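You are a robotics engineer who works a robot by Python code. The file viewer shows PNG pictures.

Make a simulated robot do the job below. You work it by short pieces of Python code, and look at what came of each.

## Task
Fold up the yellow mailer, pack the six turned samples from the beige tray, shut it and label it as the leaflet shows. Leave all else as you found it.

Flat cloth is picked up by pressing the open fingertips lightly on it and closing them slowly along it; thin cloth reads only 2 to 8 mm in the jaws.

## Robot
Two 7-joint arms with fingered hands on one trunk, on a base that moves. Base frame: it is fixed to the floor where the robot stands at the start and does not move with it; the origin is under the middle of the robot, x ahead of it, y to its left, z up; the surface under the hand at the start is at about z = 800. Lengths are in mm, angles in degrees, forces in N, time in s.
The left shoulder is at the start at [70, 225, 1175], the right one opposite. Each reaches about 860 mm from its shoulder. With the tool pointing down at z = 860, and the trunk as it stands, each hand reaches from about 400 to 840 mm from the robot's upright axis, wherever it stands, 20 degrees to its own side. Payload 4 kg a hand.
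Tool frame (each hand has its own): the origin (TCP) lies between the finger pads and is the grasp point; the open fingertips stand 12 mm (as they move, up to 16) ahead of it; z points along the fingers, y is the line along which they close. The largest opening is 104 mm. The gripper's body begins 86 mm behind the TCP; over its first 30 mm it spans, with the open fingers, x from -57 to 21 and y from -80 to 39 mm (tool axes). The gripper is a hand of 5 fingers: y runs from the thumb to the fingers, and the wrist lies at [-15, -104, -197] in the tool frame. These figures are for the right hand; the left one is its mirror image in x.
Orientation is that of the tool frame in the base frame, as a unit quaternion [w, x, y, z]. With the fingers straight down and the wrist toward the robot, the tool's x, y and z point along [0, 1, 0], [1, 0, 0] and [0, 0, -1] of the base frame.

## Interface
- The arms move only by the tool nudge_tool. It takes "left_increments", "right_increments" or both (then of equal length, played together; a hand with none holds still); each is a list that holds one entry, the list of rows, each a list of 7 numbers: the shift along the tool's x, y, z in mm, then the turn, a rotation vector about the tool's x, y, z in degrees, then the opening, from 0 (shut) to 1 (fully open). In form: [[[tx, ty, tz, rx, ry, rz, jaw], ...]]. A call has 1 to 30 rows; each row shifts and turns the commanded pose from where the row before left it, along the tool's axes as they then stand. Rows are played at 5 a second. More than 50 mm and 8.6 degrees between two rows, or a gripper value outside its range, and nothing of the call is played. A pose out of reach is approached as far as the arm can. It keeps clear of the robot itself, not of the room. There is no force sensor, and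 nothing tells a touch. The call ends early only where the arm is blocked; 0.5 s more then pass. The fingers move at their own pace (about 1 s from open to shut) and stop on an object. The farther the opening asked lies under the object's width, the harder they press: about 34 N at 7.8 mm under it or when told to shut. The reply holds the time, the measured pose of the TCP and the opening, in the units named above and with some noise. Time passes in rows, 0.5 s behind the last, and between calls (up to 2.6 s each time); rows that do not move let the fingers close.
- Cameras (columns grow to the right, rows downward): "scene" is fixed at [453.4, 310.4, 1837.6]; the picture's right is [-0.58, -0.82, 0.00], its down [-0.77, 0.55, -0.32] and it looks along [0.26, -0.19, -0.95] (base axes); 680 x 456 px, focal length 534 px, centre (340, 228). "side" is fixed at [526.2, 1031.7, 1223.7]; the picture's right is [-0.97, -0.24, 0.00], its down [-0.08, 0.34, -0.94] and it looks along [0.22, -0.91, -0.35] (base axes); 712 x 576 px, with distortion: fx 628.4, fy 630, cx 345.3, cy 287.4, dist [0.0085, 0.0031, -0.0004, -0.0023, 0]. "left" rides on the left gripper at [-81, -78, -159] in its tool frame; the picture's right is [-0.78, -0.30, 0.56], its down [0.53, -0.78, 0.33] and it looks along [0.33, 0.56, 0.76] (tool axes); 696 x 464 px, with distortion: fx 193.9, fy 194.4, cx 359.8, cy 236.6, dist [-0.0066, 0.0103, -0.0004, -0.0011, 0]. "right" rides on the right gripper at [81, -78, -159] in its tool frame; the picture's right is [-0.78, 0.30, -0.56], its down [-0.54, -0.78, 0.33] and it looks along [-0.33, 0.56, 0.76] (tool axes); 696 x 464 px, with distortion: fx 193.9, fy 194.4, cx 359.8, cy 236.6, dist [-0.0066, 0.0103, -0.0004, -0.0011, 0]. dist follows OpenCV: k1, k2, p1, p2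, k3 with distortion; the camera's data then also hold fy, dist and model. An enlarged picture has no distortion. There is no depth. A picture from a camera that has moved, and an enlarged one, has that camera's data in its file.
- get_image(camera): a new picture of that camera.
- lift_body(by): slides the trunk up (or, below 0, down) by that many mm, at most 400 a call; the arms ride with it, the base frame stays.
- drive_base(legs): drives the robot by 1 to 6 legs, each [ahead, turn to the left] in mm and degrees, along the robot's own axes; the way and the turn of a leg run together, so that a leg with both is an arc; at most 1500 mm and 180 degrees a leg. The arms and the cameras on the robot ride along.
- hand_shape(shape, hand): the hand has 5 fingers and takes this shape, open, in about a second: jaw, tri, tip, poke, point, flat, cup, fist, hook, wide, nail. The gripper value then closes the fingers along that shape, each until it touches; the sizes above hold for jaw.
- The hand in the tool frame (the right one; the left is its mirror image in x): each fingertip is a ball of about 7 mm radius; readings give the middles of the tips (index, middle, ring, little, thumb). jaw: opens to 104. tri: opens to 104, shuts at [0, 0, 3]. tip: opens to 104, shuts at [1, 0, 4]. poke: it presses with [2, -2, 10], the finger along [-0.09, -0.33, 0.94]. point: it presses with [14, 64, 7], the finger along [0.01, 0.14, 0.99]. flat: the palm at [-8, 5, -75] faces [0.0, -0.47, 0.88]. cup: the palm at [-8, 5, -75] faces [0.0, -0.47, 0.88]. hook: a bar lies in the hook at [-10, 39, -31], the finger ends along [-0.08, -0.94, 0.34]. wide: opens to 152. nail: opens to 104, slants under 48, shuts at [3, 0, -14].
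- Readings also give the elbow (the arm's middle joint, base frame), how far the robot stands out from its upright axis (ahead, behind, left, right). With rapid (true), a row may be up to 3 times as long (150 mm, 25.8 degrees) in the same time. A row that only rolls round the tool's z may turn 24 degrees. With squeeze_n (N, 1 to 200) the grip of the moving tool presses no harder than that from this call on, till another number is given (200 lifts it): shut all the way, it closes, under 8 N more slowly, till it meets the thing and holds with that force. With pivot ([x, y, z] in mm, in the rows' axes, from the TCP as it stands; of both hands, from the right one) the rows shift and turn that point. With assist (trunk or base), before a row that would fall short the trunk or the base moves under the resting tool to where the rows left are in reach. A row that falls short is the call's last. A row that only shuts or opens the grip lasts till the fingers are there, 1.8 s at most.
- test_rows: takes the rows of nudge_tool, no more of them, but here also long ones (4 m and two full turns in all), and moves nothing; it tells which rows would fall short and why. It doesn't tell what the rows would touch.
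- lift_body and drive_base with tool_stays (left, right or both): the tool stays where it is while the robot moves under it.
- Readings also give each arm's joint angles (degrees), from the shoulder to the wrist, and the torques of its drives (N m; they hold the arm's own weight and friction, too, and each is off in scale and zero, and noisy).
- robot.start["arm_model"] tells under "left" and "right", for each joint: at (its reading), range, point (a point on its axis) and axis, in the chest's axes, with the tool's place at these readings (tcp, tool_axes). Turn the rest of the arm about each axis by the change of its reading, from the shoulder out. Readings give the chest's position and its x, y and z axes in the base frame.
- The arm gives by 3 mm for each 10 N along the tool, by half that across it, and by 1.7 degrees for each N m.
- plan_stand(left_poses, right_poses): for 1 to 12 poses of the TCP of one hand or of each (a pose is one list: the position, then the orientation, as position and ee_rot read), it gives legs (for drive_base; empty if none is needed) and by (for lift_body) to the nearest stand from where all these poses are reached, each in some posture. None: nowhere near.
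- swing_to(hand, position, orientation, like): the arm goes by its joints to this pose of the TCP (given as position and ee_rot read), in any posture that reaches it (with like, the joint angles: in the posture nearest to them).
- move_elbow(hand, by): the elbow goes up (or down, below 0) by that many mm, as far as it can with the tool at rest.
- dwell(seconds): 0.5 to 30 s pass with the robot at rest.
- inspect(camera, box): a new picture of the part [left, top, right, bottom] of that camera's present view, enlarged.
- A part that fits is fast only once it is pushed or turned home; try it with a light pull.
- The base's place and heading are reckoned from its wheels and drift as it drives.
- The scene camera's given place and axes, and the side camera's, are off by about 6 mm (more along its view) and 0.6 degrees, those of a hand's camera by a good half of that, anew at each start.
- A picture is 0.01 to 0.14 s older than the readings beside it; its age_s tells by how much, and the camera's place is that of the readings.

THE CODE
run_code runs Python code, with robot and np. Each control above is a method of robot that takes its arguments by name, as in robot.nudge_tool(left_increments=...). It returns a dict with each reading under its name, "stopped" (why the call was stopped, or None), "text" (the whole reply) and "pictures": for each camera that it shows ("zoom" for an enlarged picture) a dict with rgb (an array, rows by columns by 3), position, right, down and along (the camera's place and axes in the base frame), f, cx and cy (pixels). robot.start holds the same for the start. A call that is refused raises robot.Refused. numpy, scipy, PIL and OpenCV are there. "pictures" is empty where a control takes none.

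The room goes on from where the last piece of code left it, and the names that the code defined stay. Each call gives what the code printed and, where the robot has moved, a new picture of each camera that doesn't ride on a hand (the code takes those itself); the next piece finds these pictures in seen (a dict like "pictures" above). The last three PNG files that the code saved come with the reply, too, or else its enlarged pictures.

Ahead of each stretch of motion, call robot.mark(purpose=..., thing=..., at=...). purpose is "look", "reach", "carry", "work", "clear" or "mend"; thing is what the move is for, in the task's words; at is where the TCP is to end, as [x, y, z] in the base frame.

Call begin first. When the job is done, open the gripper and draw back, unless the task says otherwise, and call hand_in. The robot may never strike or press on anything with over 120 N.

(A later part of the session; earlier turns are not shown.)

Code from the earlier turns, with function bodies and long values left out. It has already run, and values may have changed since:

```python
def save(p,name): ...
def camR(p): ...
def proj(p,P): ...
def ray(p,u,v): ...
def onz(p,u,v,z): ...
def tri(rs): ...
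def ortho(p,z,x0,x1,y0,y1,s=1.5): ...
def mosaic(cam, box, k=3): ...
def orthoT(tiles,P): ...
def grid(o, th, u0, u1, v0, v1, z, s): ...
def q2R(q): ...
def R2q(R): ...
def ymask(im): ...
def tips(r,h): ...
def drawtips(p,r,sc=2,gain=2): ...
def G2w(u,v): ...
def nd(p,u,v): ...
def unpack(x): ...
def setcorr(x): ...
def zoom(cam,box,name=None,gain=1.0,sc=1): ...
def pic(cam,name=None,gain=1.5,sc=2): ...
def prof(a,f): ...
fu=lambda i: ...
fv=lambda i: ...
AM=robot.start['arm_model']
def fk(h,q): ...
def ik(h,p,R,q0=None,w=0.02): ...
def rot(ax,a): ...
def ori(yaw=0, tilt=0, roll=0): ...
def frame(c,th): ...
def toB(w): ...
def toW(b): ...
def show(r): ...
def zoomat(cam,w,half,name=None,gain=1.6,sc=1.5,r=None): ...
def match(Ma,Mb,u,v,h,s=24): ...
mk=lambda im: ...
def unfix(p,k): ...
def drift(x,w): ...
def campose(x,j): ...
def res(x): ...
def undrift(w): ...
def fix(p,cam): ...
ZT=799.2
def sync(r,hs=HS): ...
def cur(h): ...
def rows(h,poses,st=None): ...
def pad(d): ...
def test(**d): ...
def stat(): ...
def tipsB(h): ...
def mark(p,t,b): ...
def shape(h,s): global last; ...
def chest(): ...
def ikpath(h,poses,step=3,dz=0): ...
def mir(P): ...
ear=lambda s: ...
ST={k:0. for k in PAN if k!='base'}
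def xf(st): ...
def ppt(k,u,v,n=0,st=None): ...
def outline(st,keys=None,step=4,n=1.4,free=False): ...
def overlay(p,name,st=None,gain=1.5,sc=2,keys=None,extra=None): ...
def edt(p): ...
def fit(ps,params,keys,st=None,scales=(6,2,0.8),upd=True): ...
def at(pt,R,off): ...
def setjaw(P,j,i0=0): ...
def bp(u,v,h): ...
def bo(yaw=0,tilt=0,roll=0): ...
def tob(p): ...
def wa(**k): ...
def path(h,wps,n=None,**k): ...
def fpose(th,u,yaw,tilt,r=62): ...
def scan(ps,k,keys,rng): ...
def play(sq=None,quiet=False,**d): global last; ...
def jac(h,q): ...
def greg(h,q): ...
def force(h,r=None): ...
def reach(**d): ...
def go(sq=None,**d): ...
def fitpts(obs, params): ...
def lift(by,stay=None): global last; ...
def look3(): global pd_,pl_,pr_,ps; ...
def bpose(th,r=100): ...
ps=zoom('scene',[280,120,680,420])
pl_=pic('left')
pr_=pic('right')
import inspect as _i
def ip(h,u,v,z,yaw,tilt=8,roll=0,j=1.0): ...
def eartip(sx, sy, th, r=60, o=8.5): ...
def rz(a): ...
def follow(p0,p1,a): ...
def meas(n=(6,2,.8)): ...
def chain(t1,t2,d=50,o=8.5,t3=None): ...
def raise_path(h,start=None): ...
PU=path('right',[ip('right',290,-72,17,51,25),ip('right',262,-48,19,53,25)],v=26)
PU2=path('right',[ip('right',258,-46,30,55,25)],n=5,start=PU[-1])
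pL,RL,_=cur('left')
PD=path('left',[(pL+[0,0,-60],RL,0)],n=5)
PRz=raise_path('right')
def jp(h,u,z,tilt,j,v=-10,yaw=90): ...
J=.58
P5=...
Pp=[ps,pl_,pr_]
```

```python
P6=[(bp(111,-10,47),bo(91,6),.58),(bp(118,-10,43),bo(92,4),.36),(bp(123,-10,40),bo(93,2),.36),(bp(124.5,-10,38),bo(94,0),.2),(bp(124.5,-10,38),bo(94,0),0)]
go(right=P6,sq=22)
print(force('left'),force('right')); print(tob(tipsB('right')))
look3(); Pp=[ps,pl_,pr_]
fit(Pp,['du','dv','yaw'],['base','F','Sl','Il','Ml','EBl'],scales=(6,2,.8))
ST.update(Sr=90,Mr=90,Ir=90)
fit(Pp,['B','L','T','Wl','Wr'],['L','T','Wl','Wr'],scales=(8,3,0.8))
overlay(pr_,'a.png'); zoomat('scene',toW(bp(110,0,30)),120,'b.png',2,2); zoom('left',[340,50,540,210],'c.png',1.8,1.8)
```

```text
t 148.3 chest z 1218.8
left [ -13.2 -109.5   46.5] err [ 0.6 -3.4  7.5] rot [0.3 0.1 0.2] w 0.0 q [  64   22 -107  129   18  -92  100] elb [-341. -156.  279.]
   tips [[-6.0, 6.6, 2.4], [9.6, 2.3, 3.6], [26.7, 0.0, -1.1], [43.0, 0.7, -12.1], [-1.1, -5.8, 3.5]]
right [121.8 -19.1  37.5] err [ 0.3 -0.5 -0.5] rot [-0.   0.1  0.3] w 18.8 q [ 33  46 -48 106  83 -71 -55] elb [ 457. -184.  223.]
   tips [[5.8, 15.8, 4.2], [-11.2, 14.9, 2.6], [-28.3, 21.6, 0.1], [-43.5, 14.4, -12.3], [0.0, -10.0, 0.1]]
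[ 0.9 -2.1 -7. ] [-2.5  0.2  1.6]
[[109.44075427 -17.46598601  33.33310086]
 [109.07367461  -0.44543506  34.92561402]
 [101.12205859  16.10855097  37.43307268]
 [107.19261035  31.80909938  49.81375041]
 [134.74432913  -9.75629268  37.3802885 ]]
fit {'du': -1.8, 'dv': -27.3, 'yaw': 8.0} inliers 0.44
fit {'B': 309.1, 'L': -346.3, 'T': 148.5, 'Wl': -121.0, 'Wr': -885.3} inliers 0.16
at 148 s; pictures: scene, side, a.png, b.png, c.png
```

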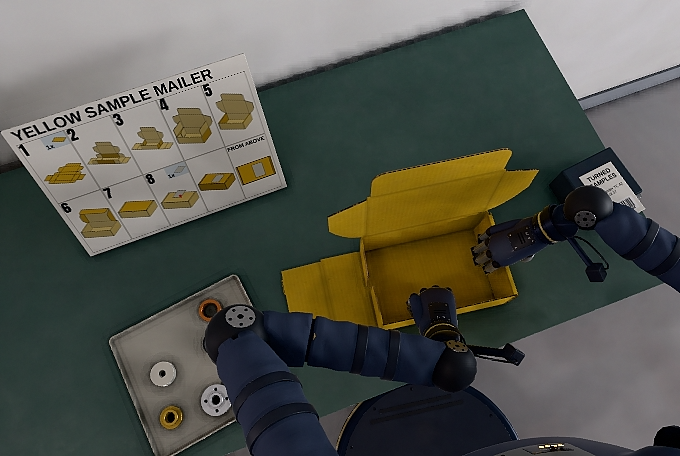

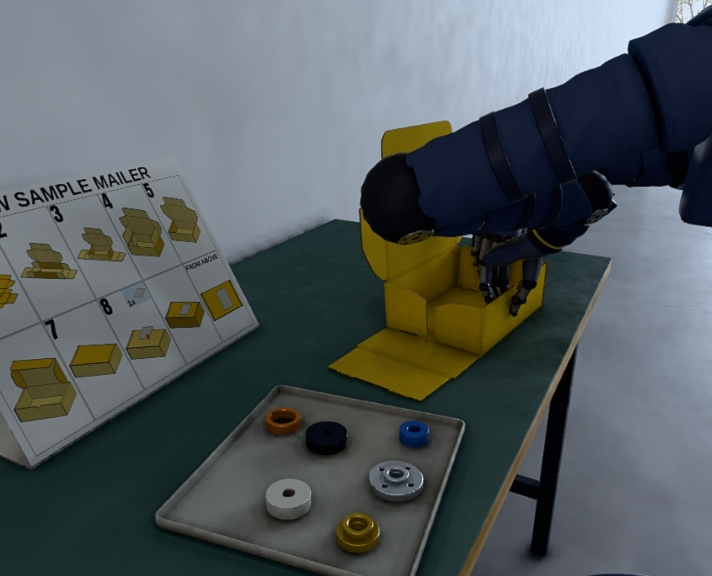

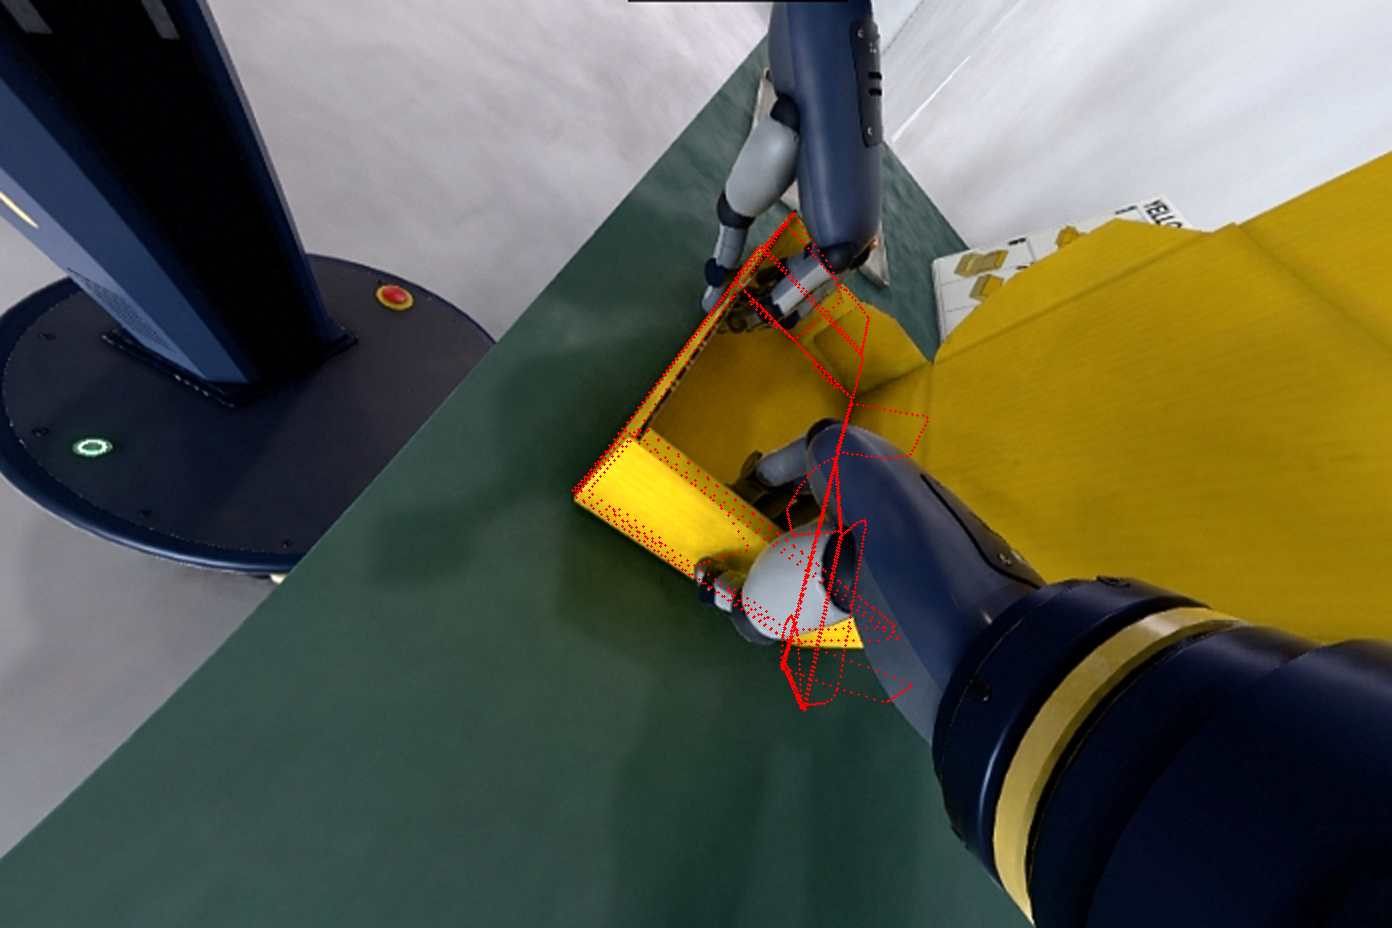

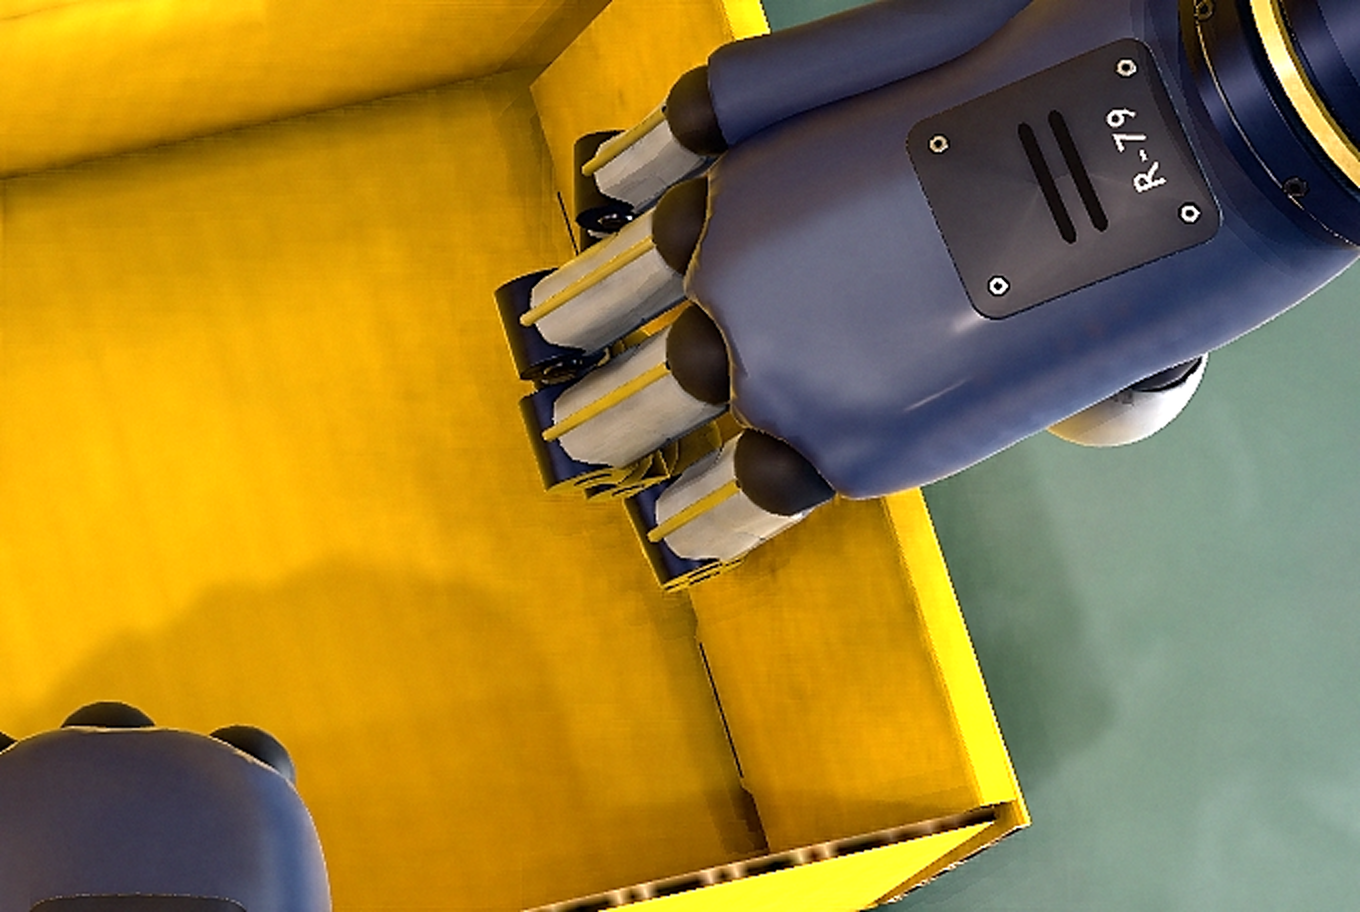

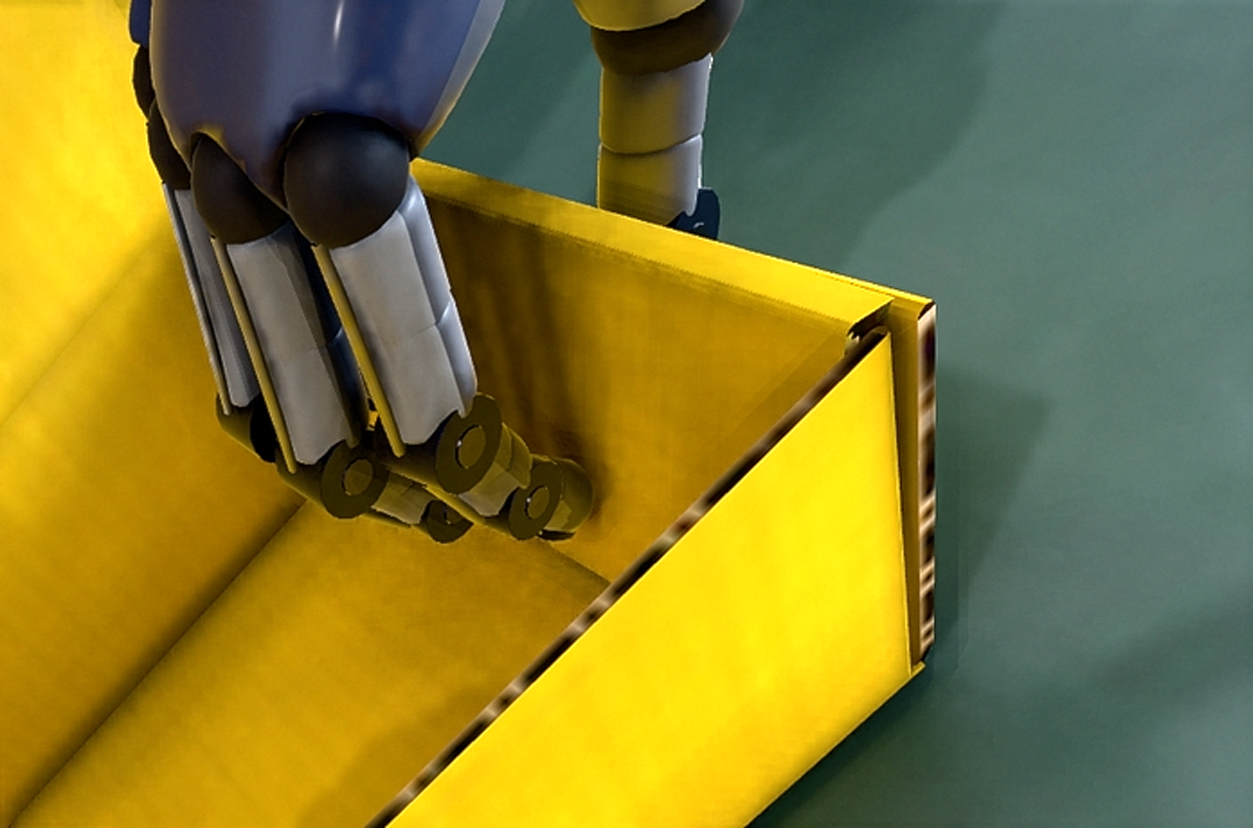

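```python
ST.update(B=85,L=1,T=-1,Wl=5,Wr=-1)
pz0=zoomat('scene',toW(bp(118,-40,5)),60,'a.png',2,2)
p,R,_=cur('right')
go(right=[(p,R,0)],sq=200)
print(force('left'),force('right')); print(tob(tipsB('right')))
pz=zoomat('scene',toW(bp(118,-40,5)),60,'b.png',2,2); zoom('left',[340,50,540,210],'c.png',1.8,1.8)
```

```text
t 149.0 chest z 1218.8
left [ -13.3 -109.4   46.5] err [ 0.5 -3.2  7.5] rot [0.3 0.1 0.2] w 0.0 q [  64   22 -107  129   18  -92  100] elb [-341. -156.  279.]
   tips [[-6.0, 6.6, 2.4], [11.2, 3.7, 4.6], [26.7, 0.0, -1.1], [43.0, 0.7, -12.1], [-1.1, -5.8, 3.5]]
right [122.3 -16.6  36.8] err [ 0.9  2.  -1.2] rot [0.1 0.  0.2] w 14.0 q [ 33  46 -48 106  83 -71 -55] elb [ 457. -184.  223.]
   tips [[7.7, 14.8, 3.6], [-11.1, 14.1, 4.1], [-28.2, 15.9, -0.2], [-42.8, 11.7, -11.7], [-0.5, -8.7, 0.7]]
[ 0.8 -2.4 -6.5] [-3.1 -0.9  2. ]
[[110.33867464 -15.43659679  33.18983291]
 [109.52469661   3.35975644  32.726643  ]
 [106.35786293  20.2513239   37.06093801]
 [109.37616317  35.11942989  48.58826589]
 [133.10478027  -5.37942435  36.09804828]]
at 149 s; pictures: scene, side, a.png, b.png, c.png
```

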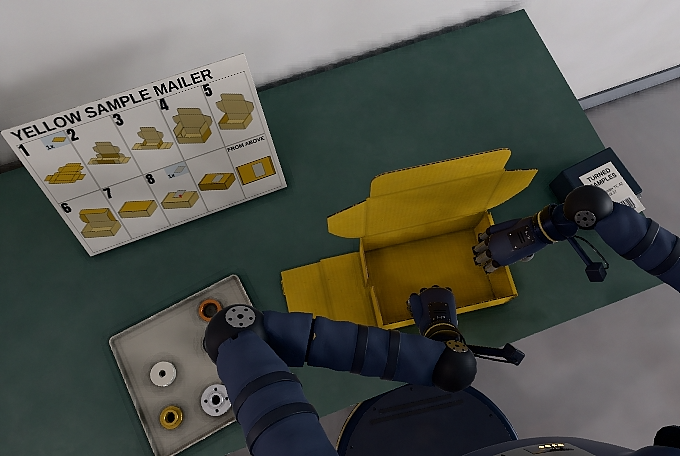

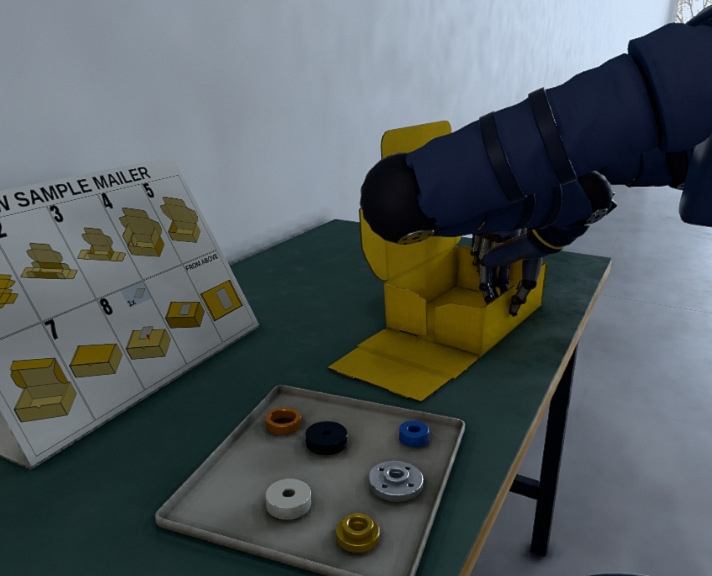

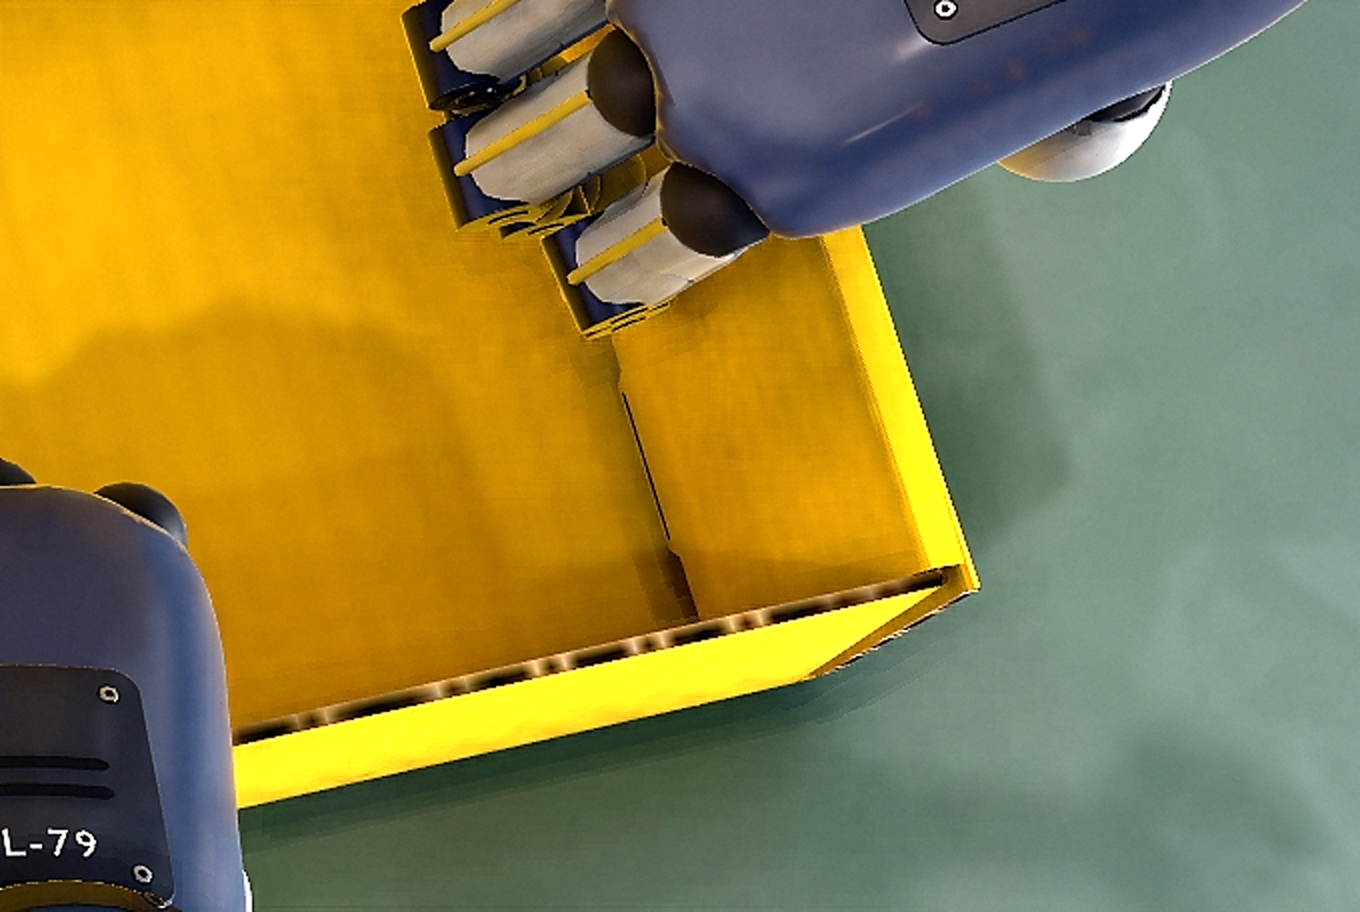

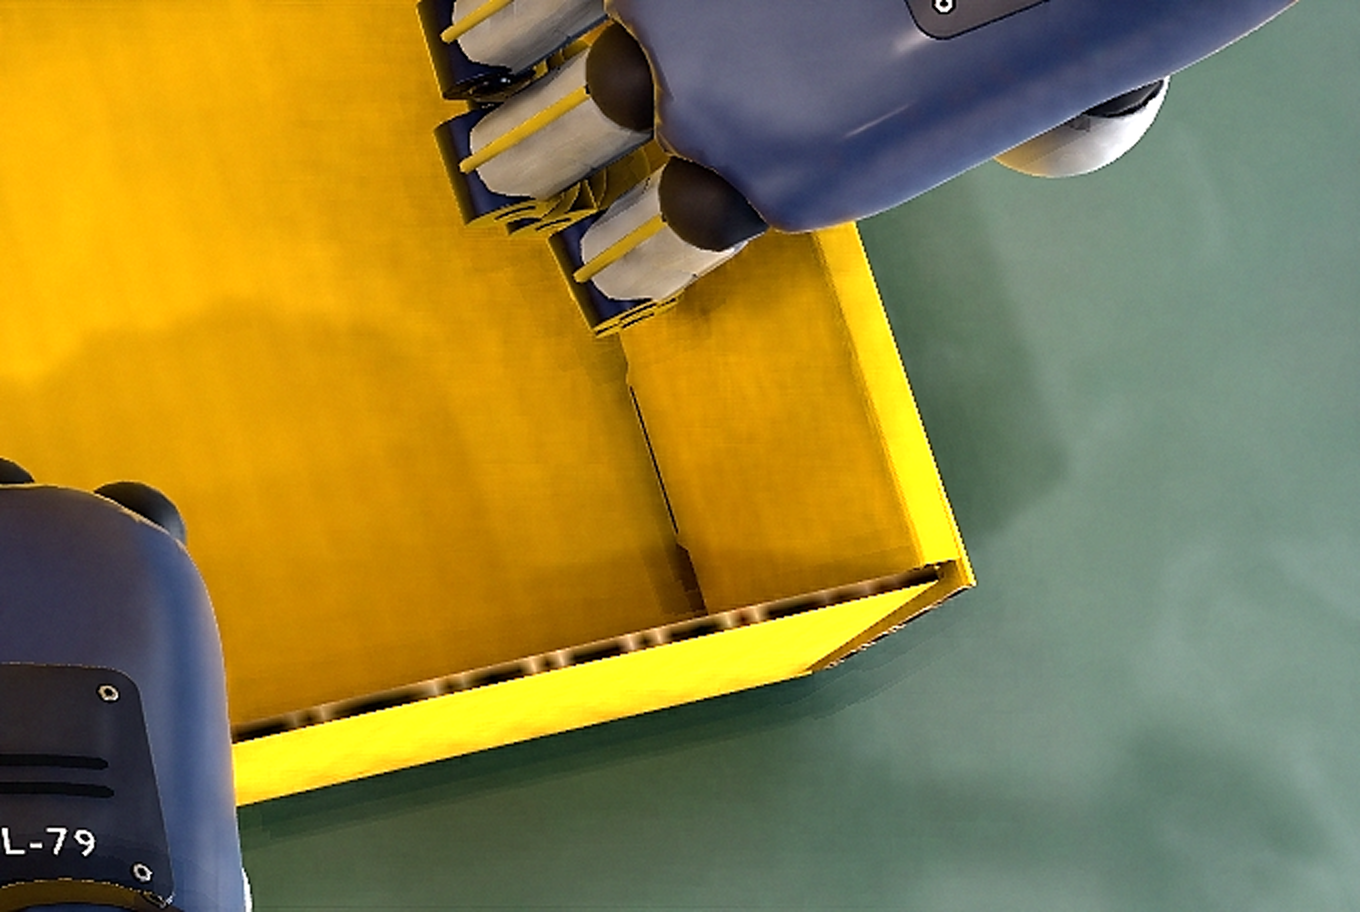

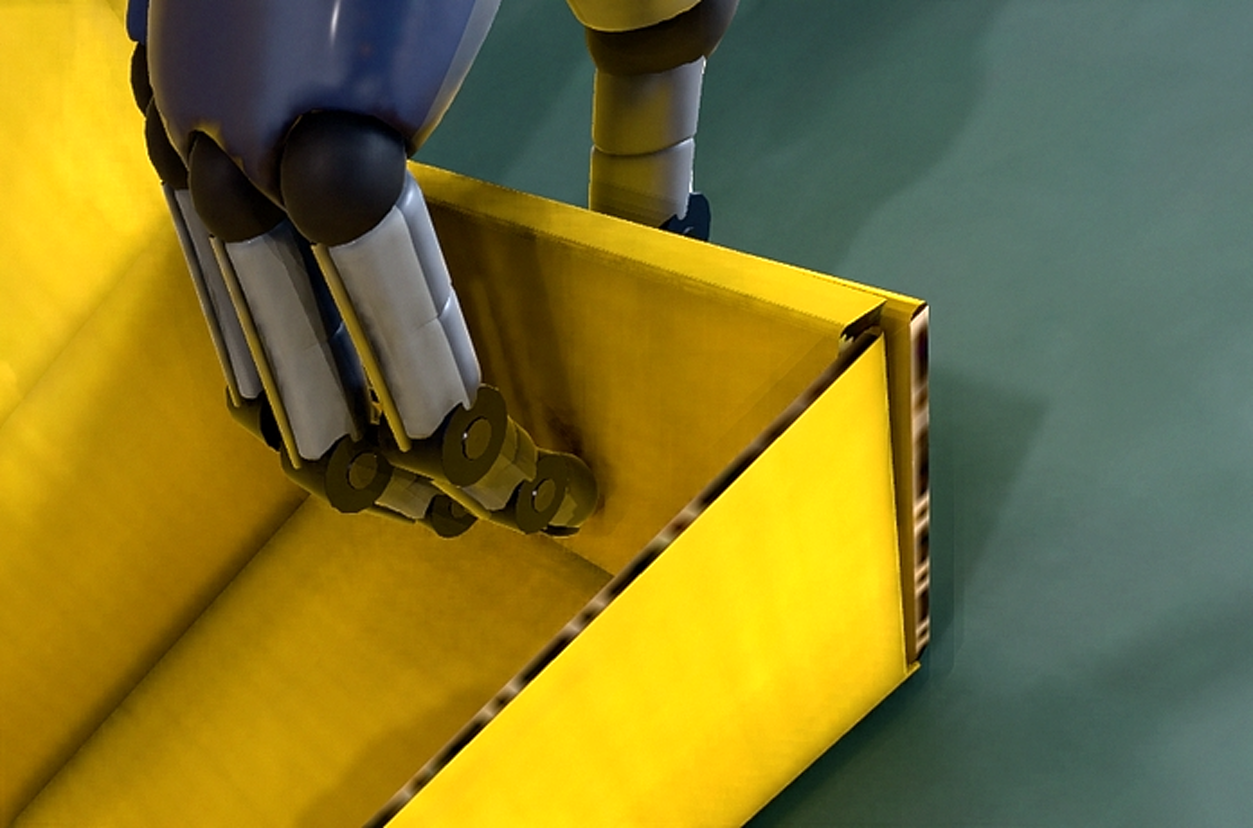

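```python
pz=zoomat('scene',toW(bp(118,-40,5)),60,'b.png',2,2)
for px in [(630,385),(680,540)]: print(tob(toB(onz(pz,np.array(px)/2,ZT+3))) )
for px in [(975,585),(925,565)]: print(tob(toB(onz(pz,np.array(px)/2,ZT+81))) )
print(tob(toB(onz(pz,np.array((815,672))/2,ZT+1))))
overlay(pz,'a.png',gain=2,keys=['base','Sr','Mr','Ir','F'])
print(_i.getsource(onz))
```

```text
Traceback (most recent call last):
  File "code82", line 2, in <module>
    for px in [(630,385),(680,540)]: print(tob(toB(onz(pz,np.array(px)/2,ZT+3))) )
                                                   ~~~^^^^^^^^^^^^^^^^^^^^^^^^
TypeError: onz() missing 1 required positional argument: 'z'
at 149 s; pictures: b.png
```

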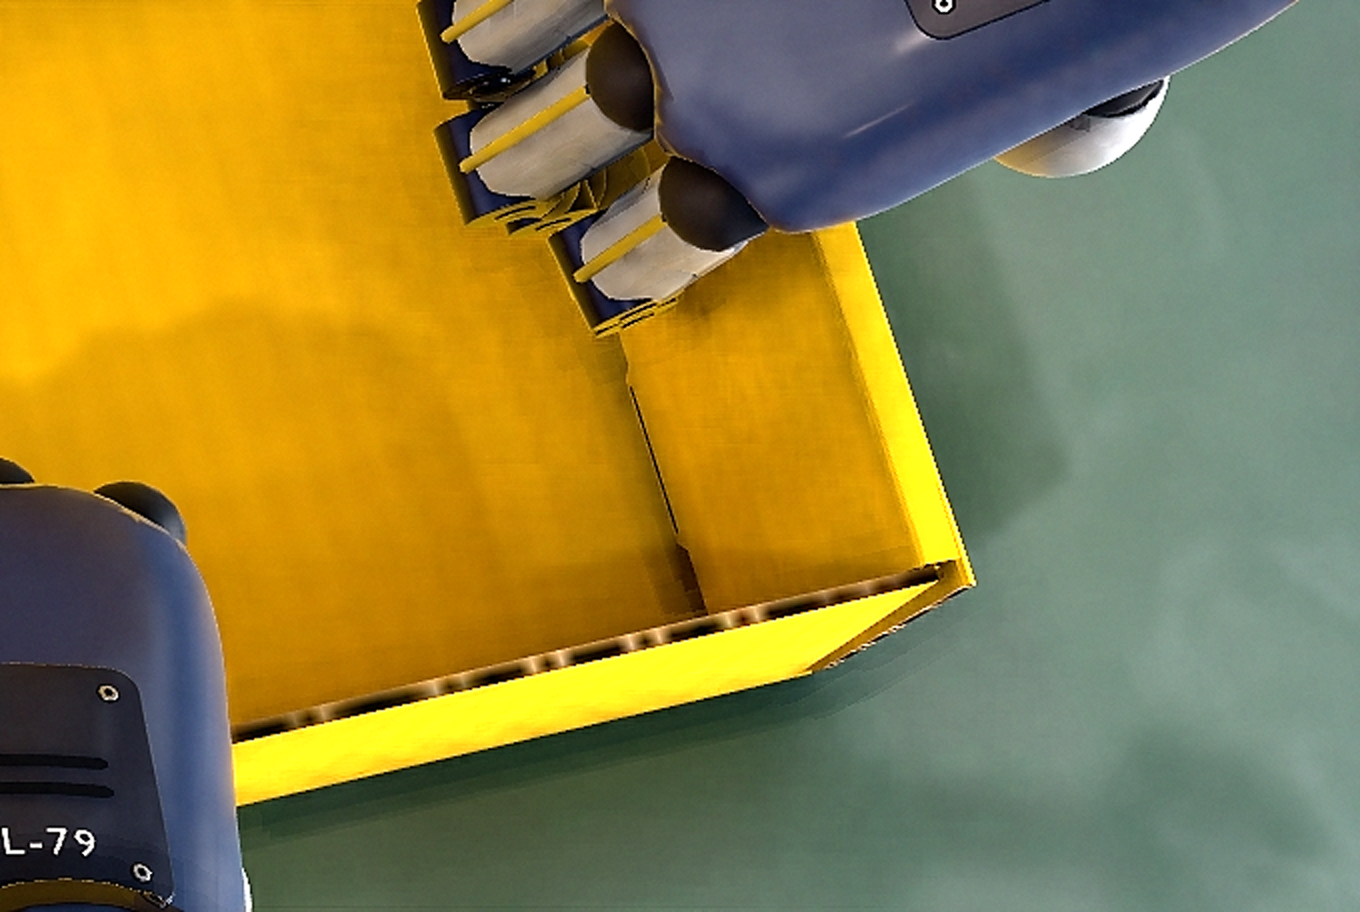

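```python
def pxb(p,x,y,z,sc=2): return np.round(tob(toB(onz(p,x/sc,y/sc,ZT+z))),1)
fit([ps,pl_,pr_,pz],['du','dv','yaw'],['base','F','Sl','Il','Ml','EBl'],scales=(2,.8))
for a in [(630,385,3),(680,540,3),(975,585,81),(925,565,81),(815,672,1)]: print(a,pxb(pz,*a))
overlay(pz,'a.png',gain=2,keys=['base','Sr','Mr','Ir','F'])
```

```text
fit {'du': -1.6, 'dv': -27.2, 'yaw': 8.0} inliers 0.34
(630, 385, 3) [113.  -26.3   3. ]
(680, 540, 3) [113.4 -53.1   3. ]
(975, 585, 81) [129.7 -80.2  81. ]
(925, 565, 81) [123.2 -75.7  81. ]
(815, 672, 1) [129.2 -78.6   1. ]
at 149 s; pictures: a.png
```

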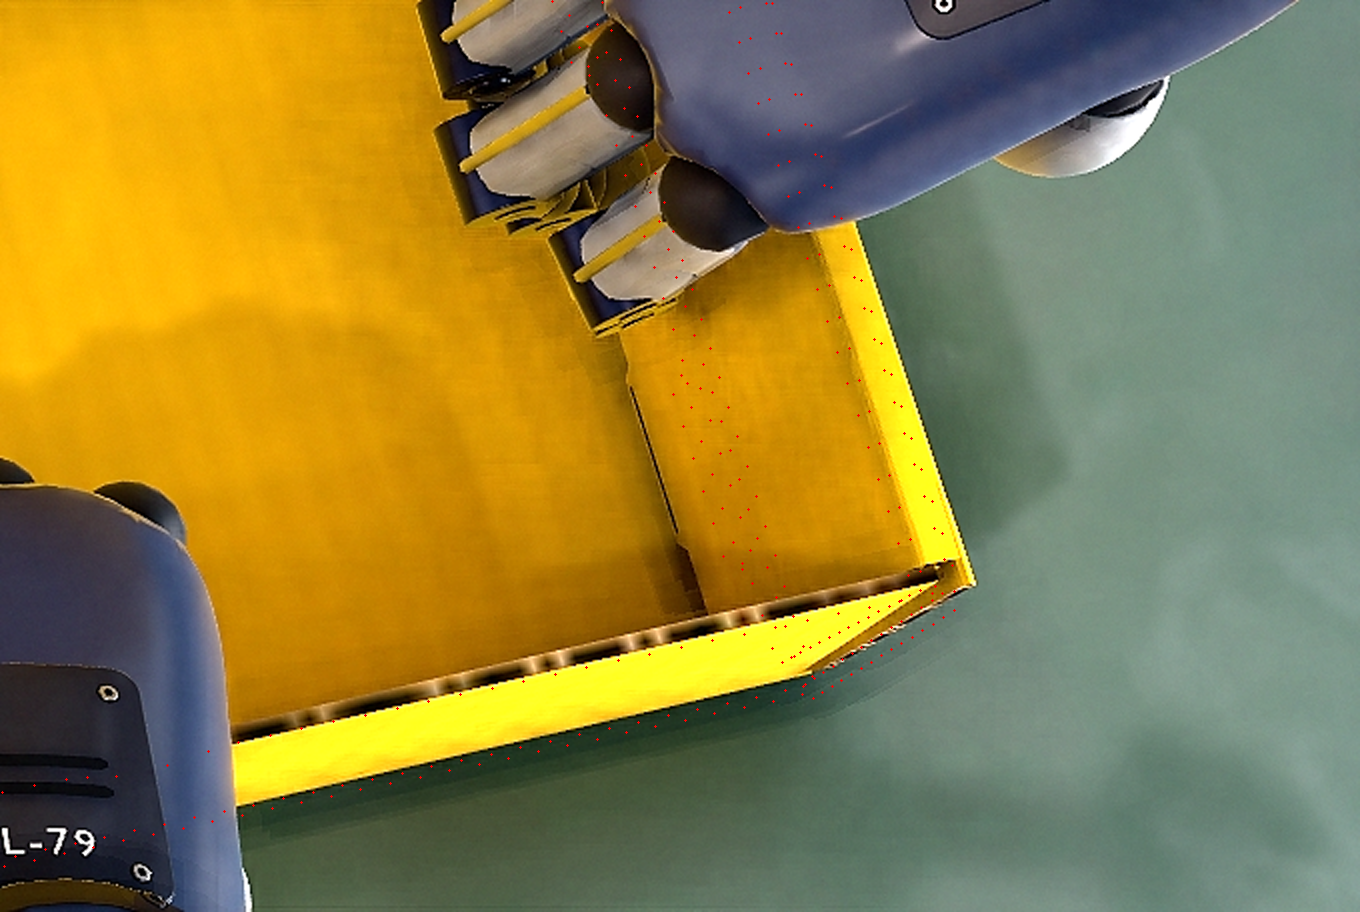

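```python
p,R,_=cur('right')
P7=[(bp(124,-9,39),bo(94,5),0),(bp(124.5,-9,40),bo(94,11),0),(bp(124.5,-9,40),bo(94,11),0)]
go(right=P7,sq=200)
print(force('left'),force('right')); print(tob(tipsB('right')))
pz=zoomat('scene',toW(bp(118,-40,5)),60,'b.png',2,2); zoom('left',[340,50,540,210],'c.png',1.8,1.8)
```

```text
t 150.1 chest z 1218.8
left [ -11.9 -110.1   46.1] err [ 1.9 -4.   7.1] rot [0.2 0.  0.2] w 0.0 q [  64   22 -107  129   18  -92  100] elb [-341. -156.  279.]
   tips [[-6.0, 6.6, 2.4], [11.2, 3.7, 4.6], [26.7, 0.0, -1.1], [43.0, 0.7, -12.1], [-0.1, -6.9, 2.8]]
right [122.7 -17.3  40.5] err [-0.2  1.5  0.5] rot [ 0.5 -0.1  0.3] w 11.8 q [ 28  47 -43 102  94 -67 -65] elb [ 466. -203.  219.]
   tips [[9.3, 14.2, 4.0], [-11.1, 14.1, 4.1], [-27.3, 13.3, 0.1], [-41.8, 13.0, -12.0], [-0.1, -8.3, 0.3]]
[-0.3  0.2 -7.3] [-1.4 -1.3  3.7]
[[110.50226366 -17.90215227  39.15626877]
 [109.04024811   2.44583163  39.20167699]
 [109.34921393  18.68499565  43.10988526]
 [110.81439163  33.24268966  55.05462467]
 [132.52142392  -6.80251369  38.65168474]]
at 150 s; pictures: scene, side, b.png, c.png
```

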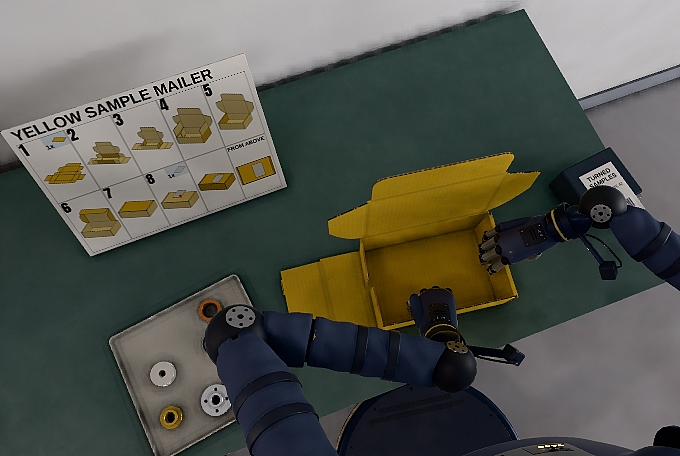

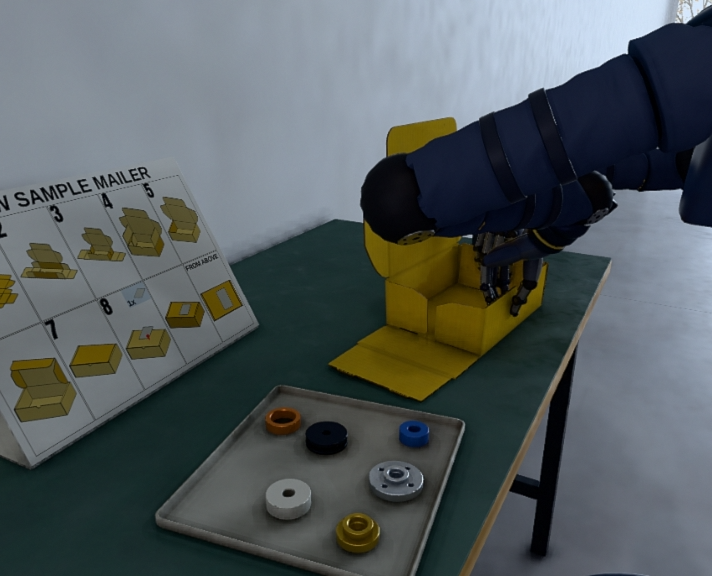

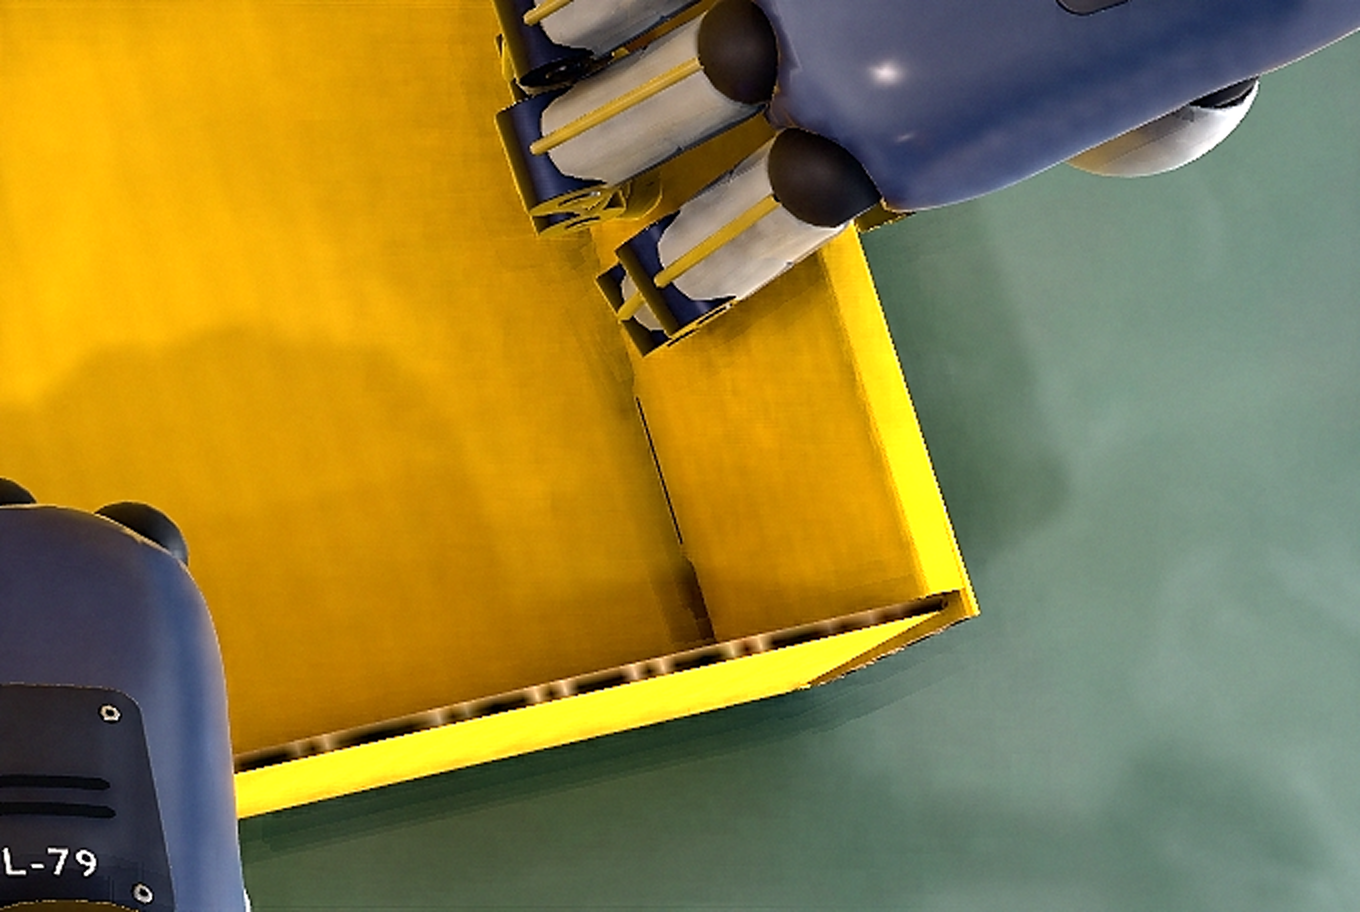

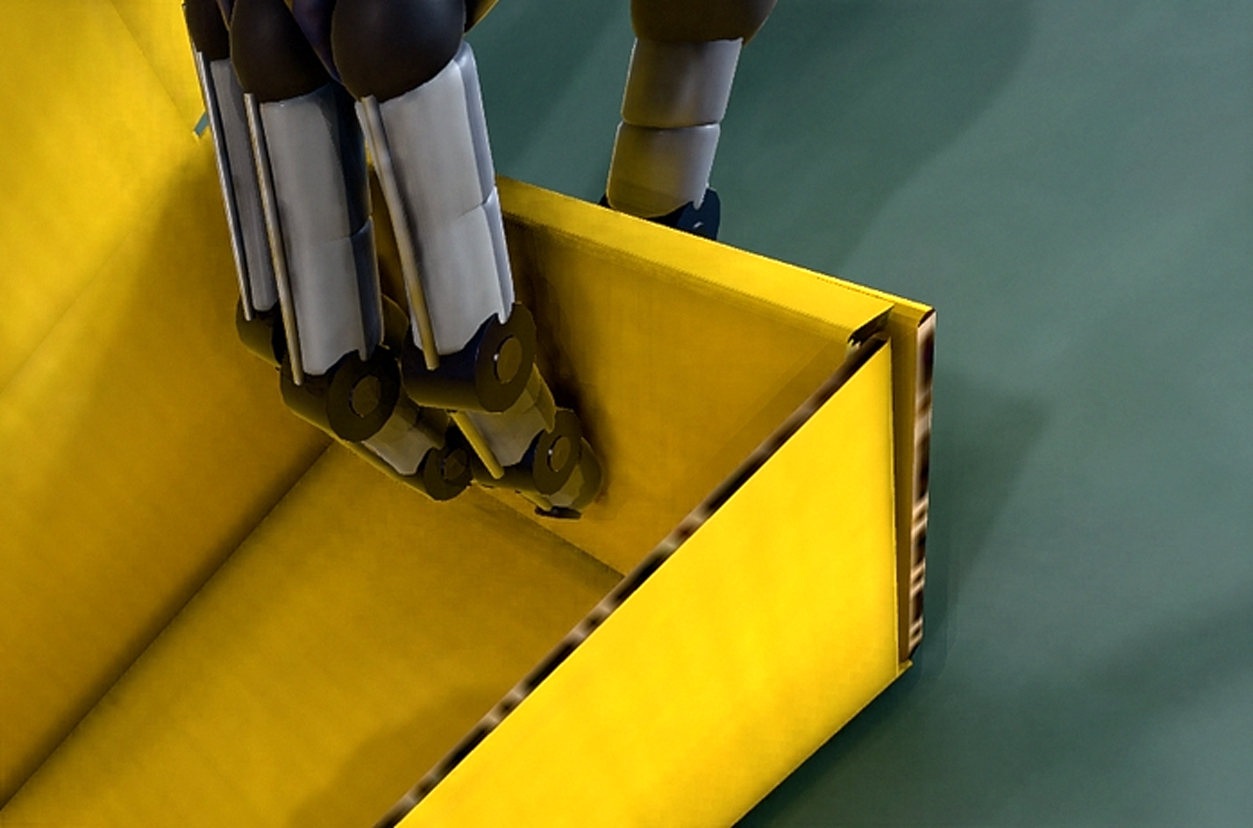

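```python
p,R,_=cur('right')
mark('work','tabs of the right side wall',bp(123,-10,17))
P7=[(p,R,.26),(bp(123,-10,31),bo(92,6),.26),(bp(122.5,-10,21),bo(91,2),.26),(bp(122.5,-10,17),bo(91,0),.26),(bp(122.5,-10,17),bo(91,0),0)]
go(right=P7,sq=200)
print(force('left'),force('right')); print(tob(tipsB('right')))
pz=zoomat('scene',toW(bp(118,-40,5)),60,'b.png',2,2); zoom('left',[340,50,540,210],'c.png',1.8,1.8)
```

```text
t 153.6 chest z 1218.8
left [ -14.  -108.8   46.1] err [-0.2 -2.7  7.1] rot [0.3 0.2 0.5] w 0.0 q [  64   22 -107  129   18  -92  100] elb [-341. -156.  279.]
   tips [[-6.0, 6.6, 2.4], [8.5, 2.9, 3.6], [26.7, 0.0, -1.1], [43.0, 0.7, -12.1], [-1.5, -6.9, 3.6]]
right [124.8 -17.5  16. ] err [ 3.7  2.5 -1. ] rot [ 0.1 -0.2  0.2] w 12.4 q [ 30  46 -48 104  81 -68 -53] elb [ 456. -192.  219.]
   tips [[5.9, 12.5, 2.9], [-11.0, 13.7, 3.2], [-27.2, 14.2, 0.2], [-43.1, 17.5, -13.4], [0.6, -5.2, 1.2]]
[ 4.4 -1.  -7. ] [-6.  -2.3  2.1]
[[114.17548724 -14.1800288   13.04632936]
 [112.62474569   2.69155492  12.75501597]
 [111.77555046  18.87499231  15.76586662]
 [108.09185211  34.69089145  29.36541444]
 [131.75442371  -8.51387076  14.81992621]]
at 154 s; pictures: scene, side, b.png, c.png
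```

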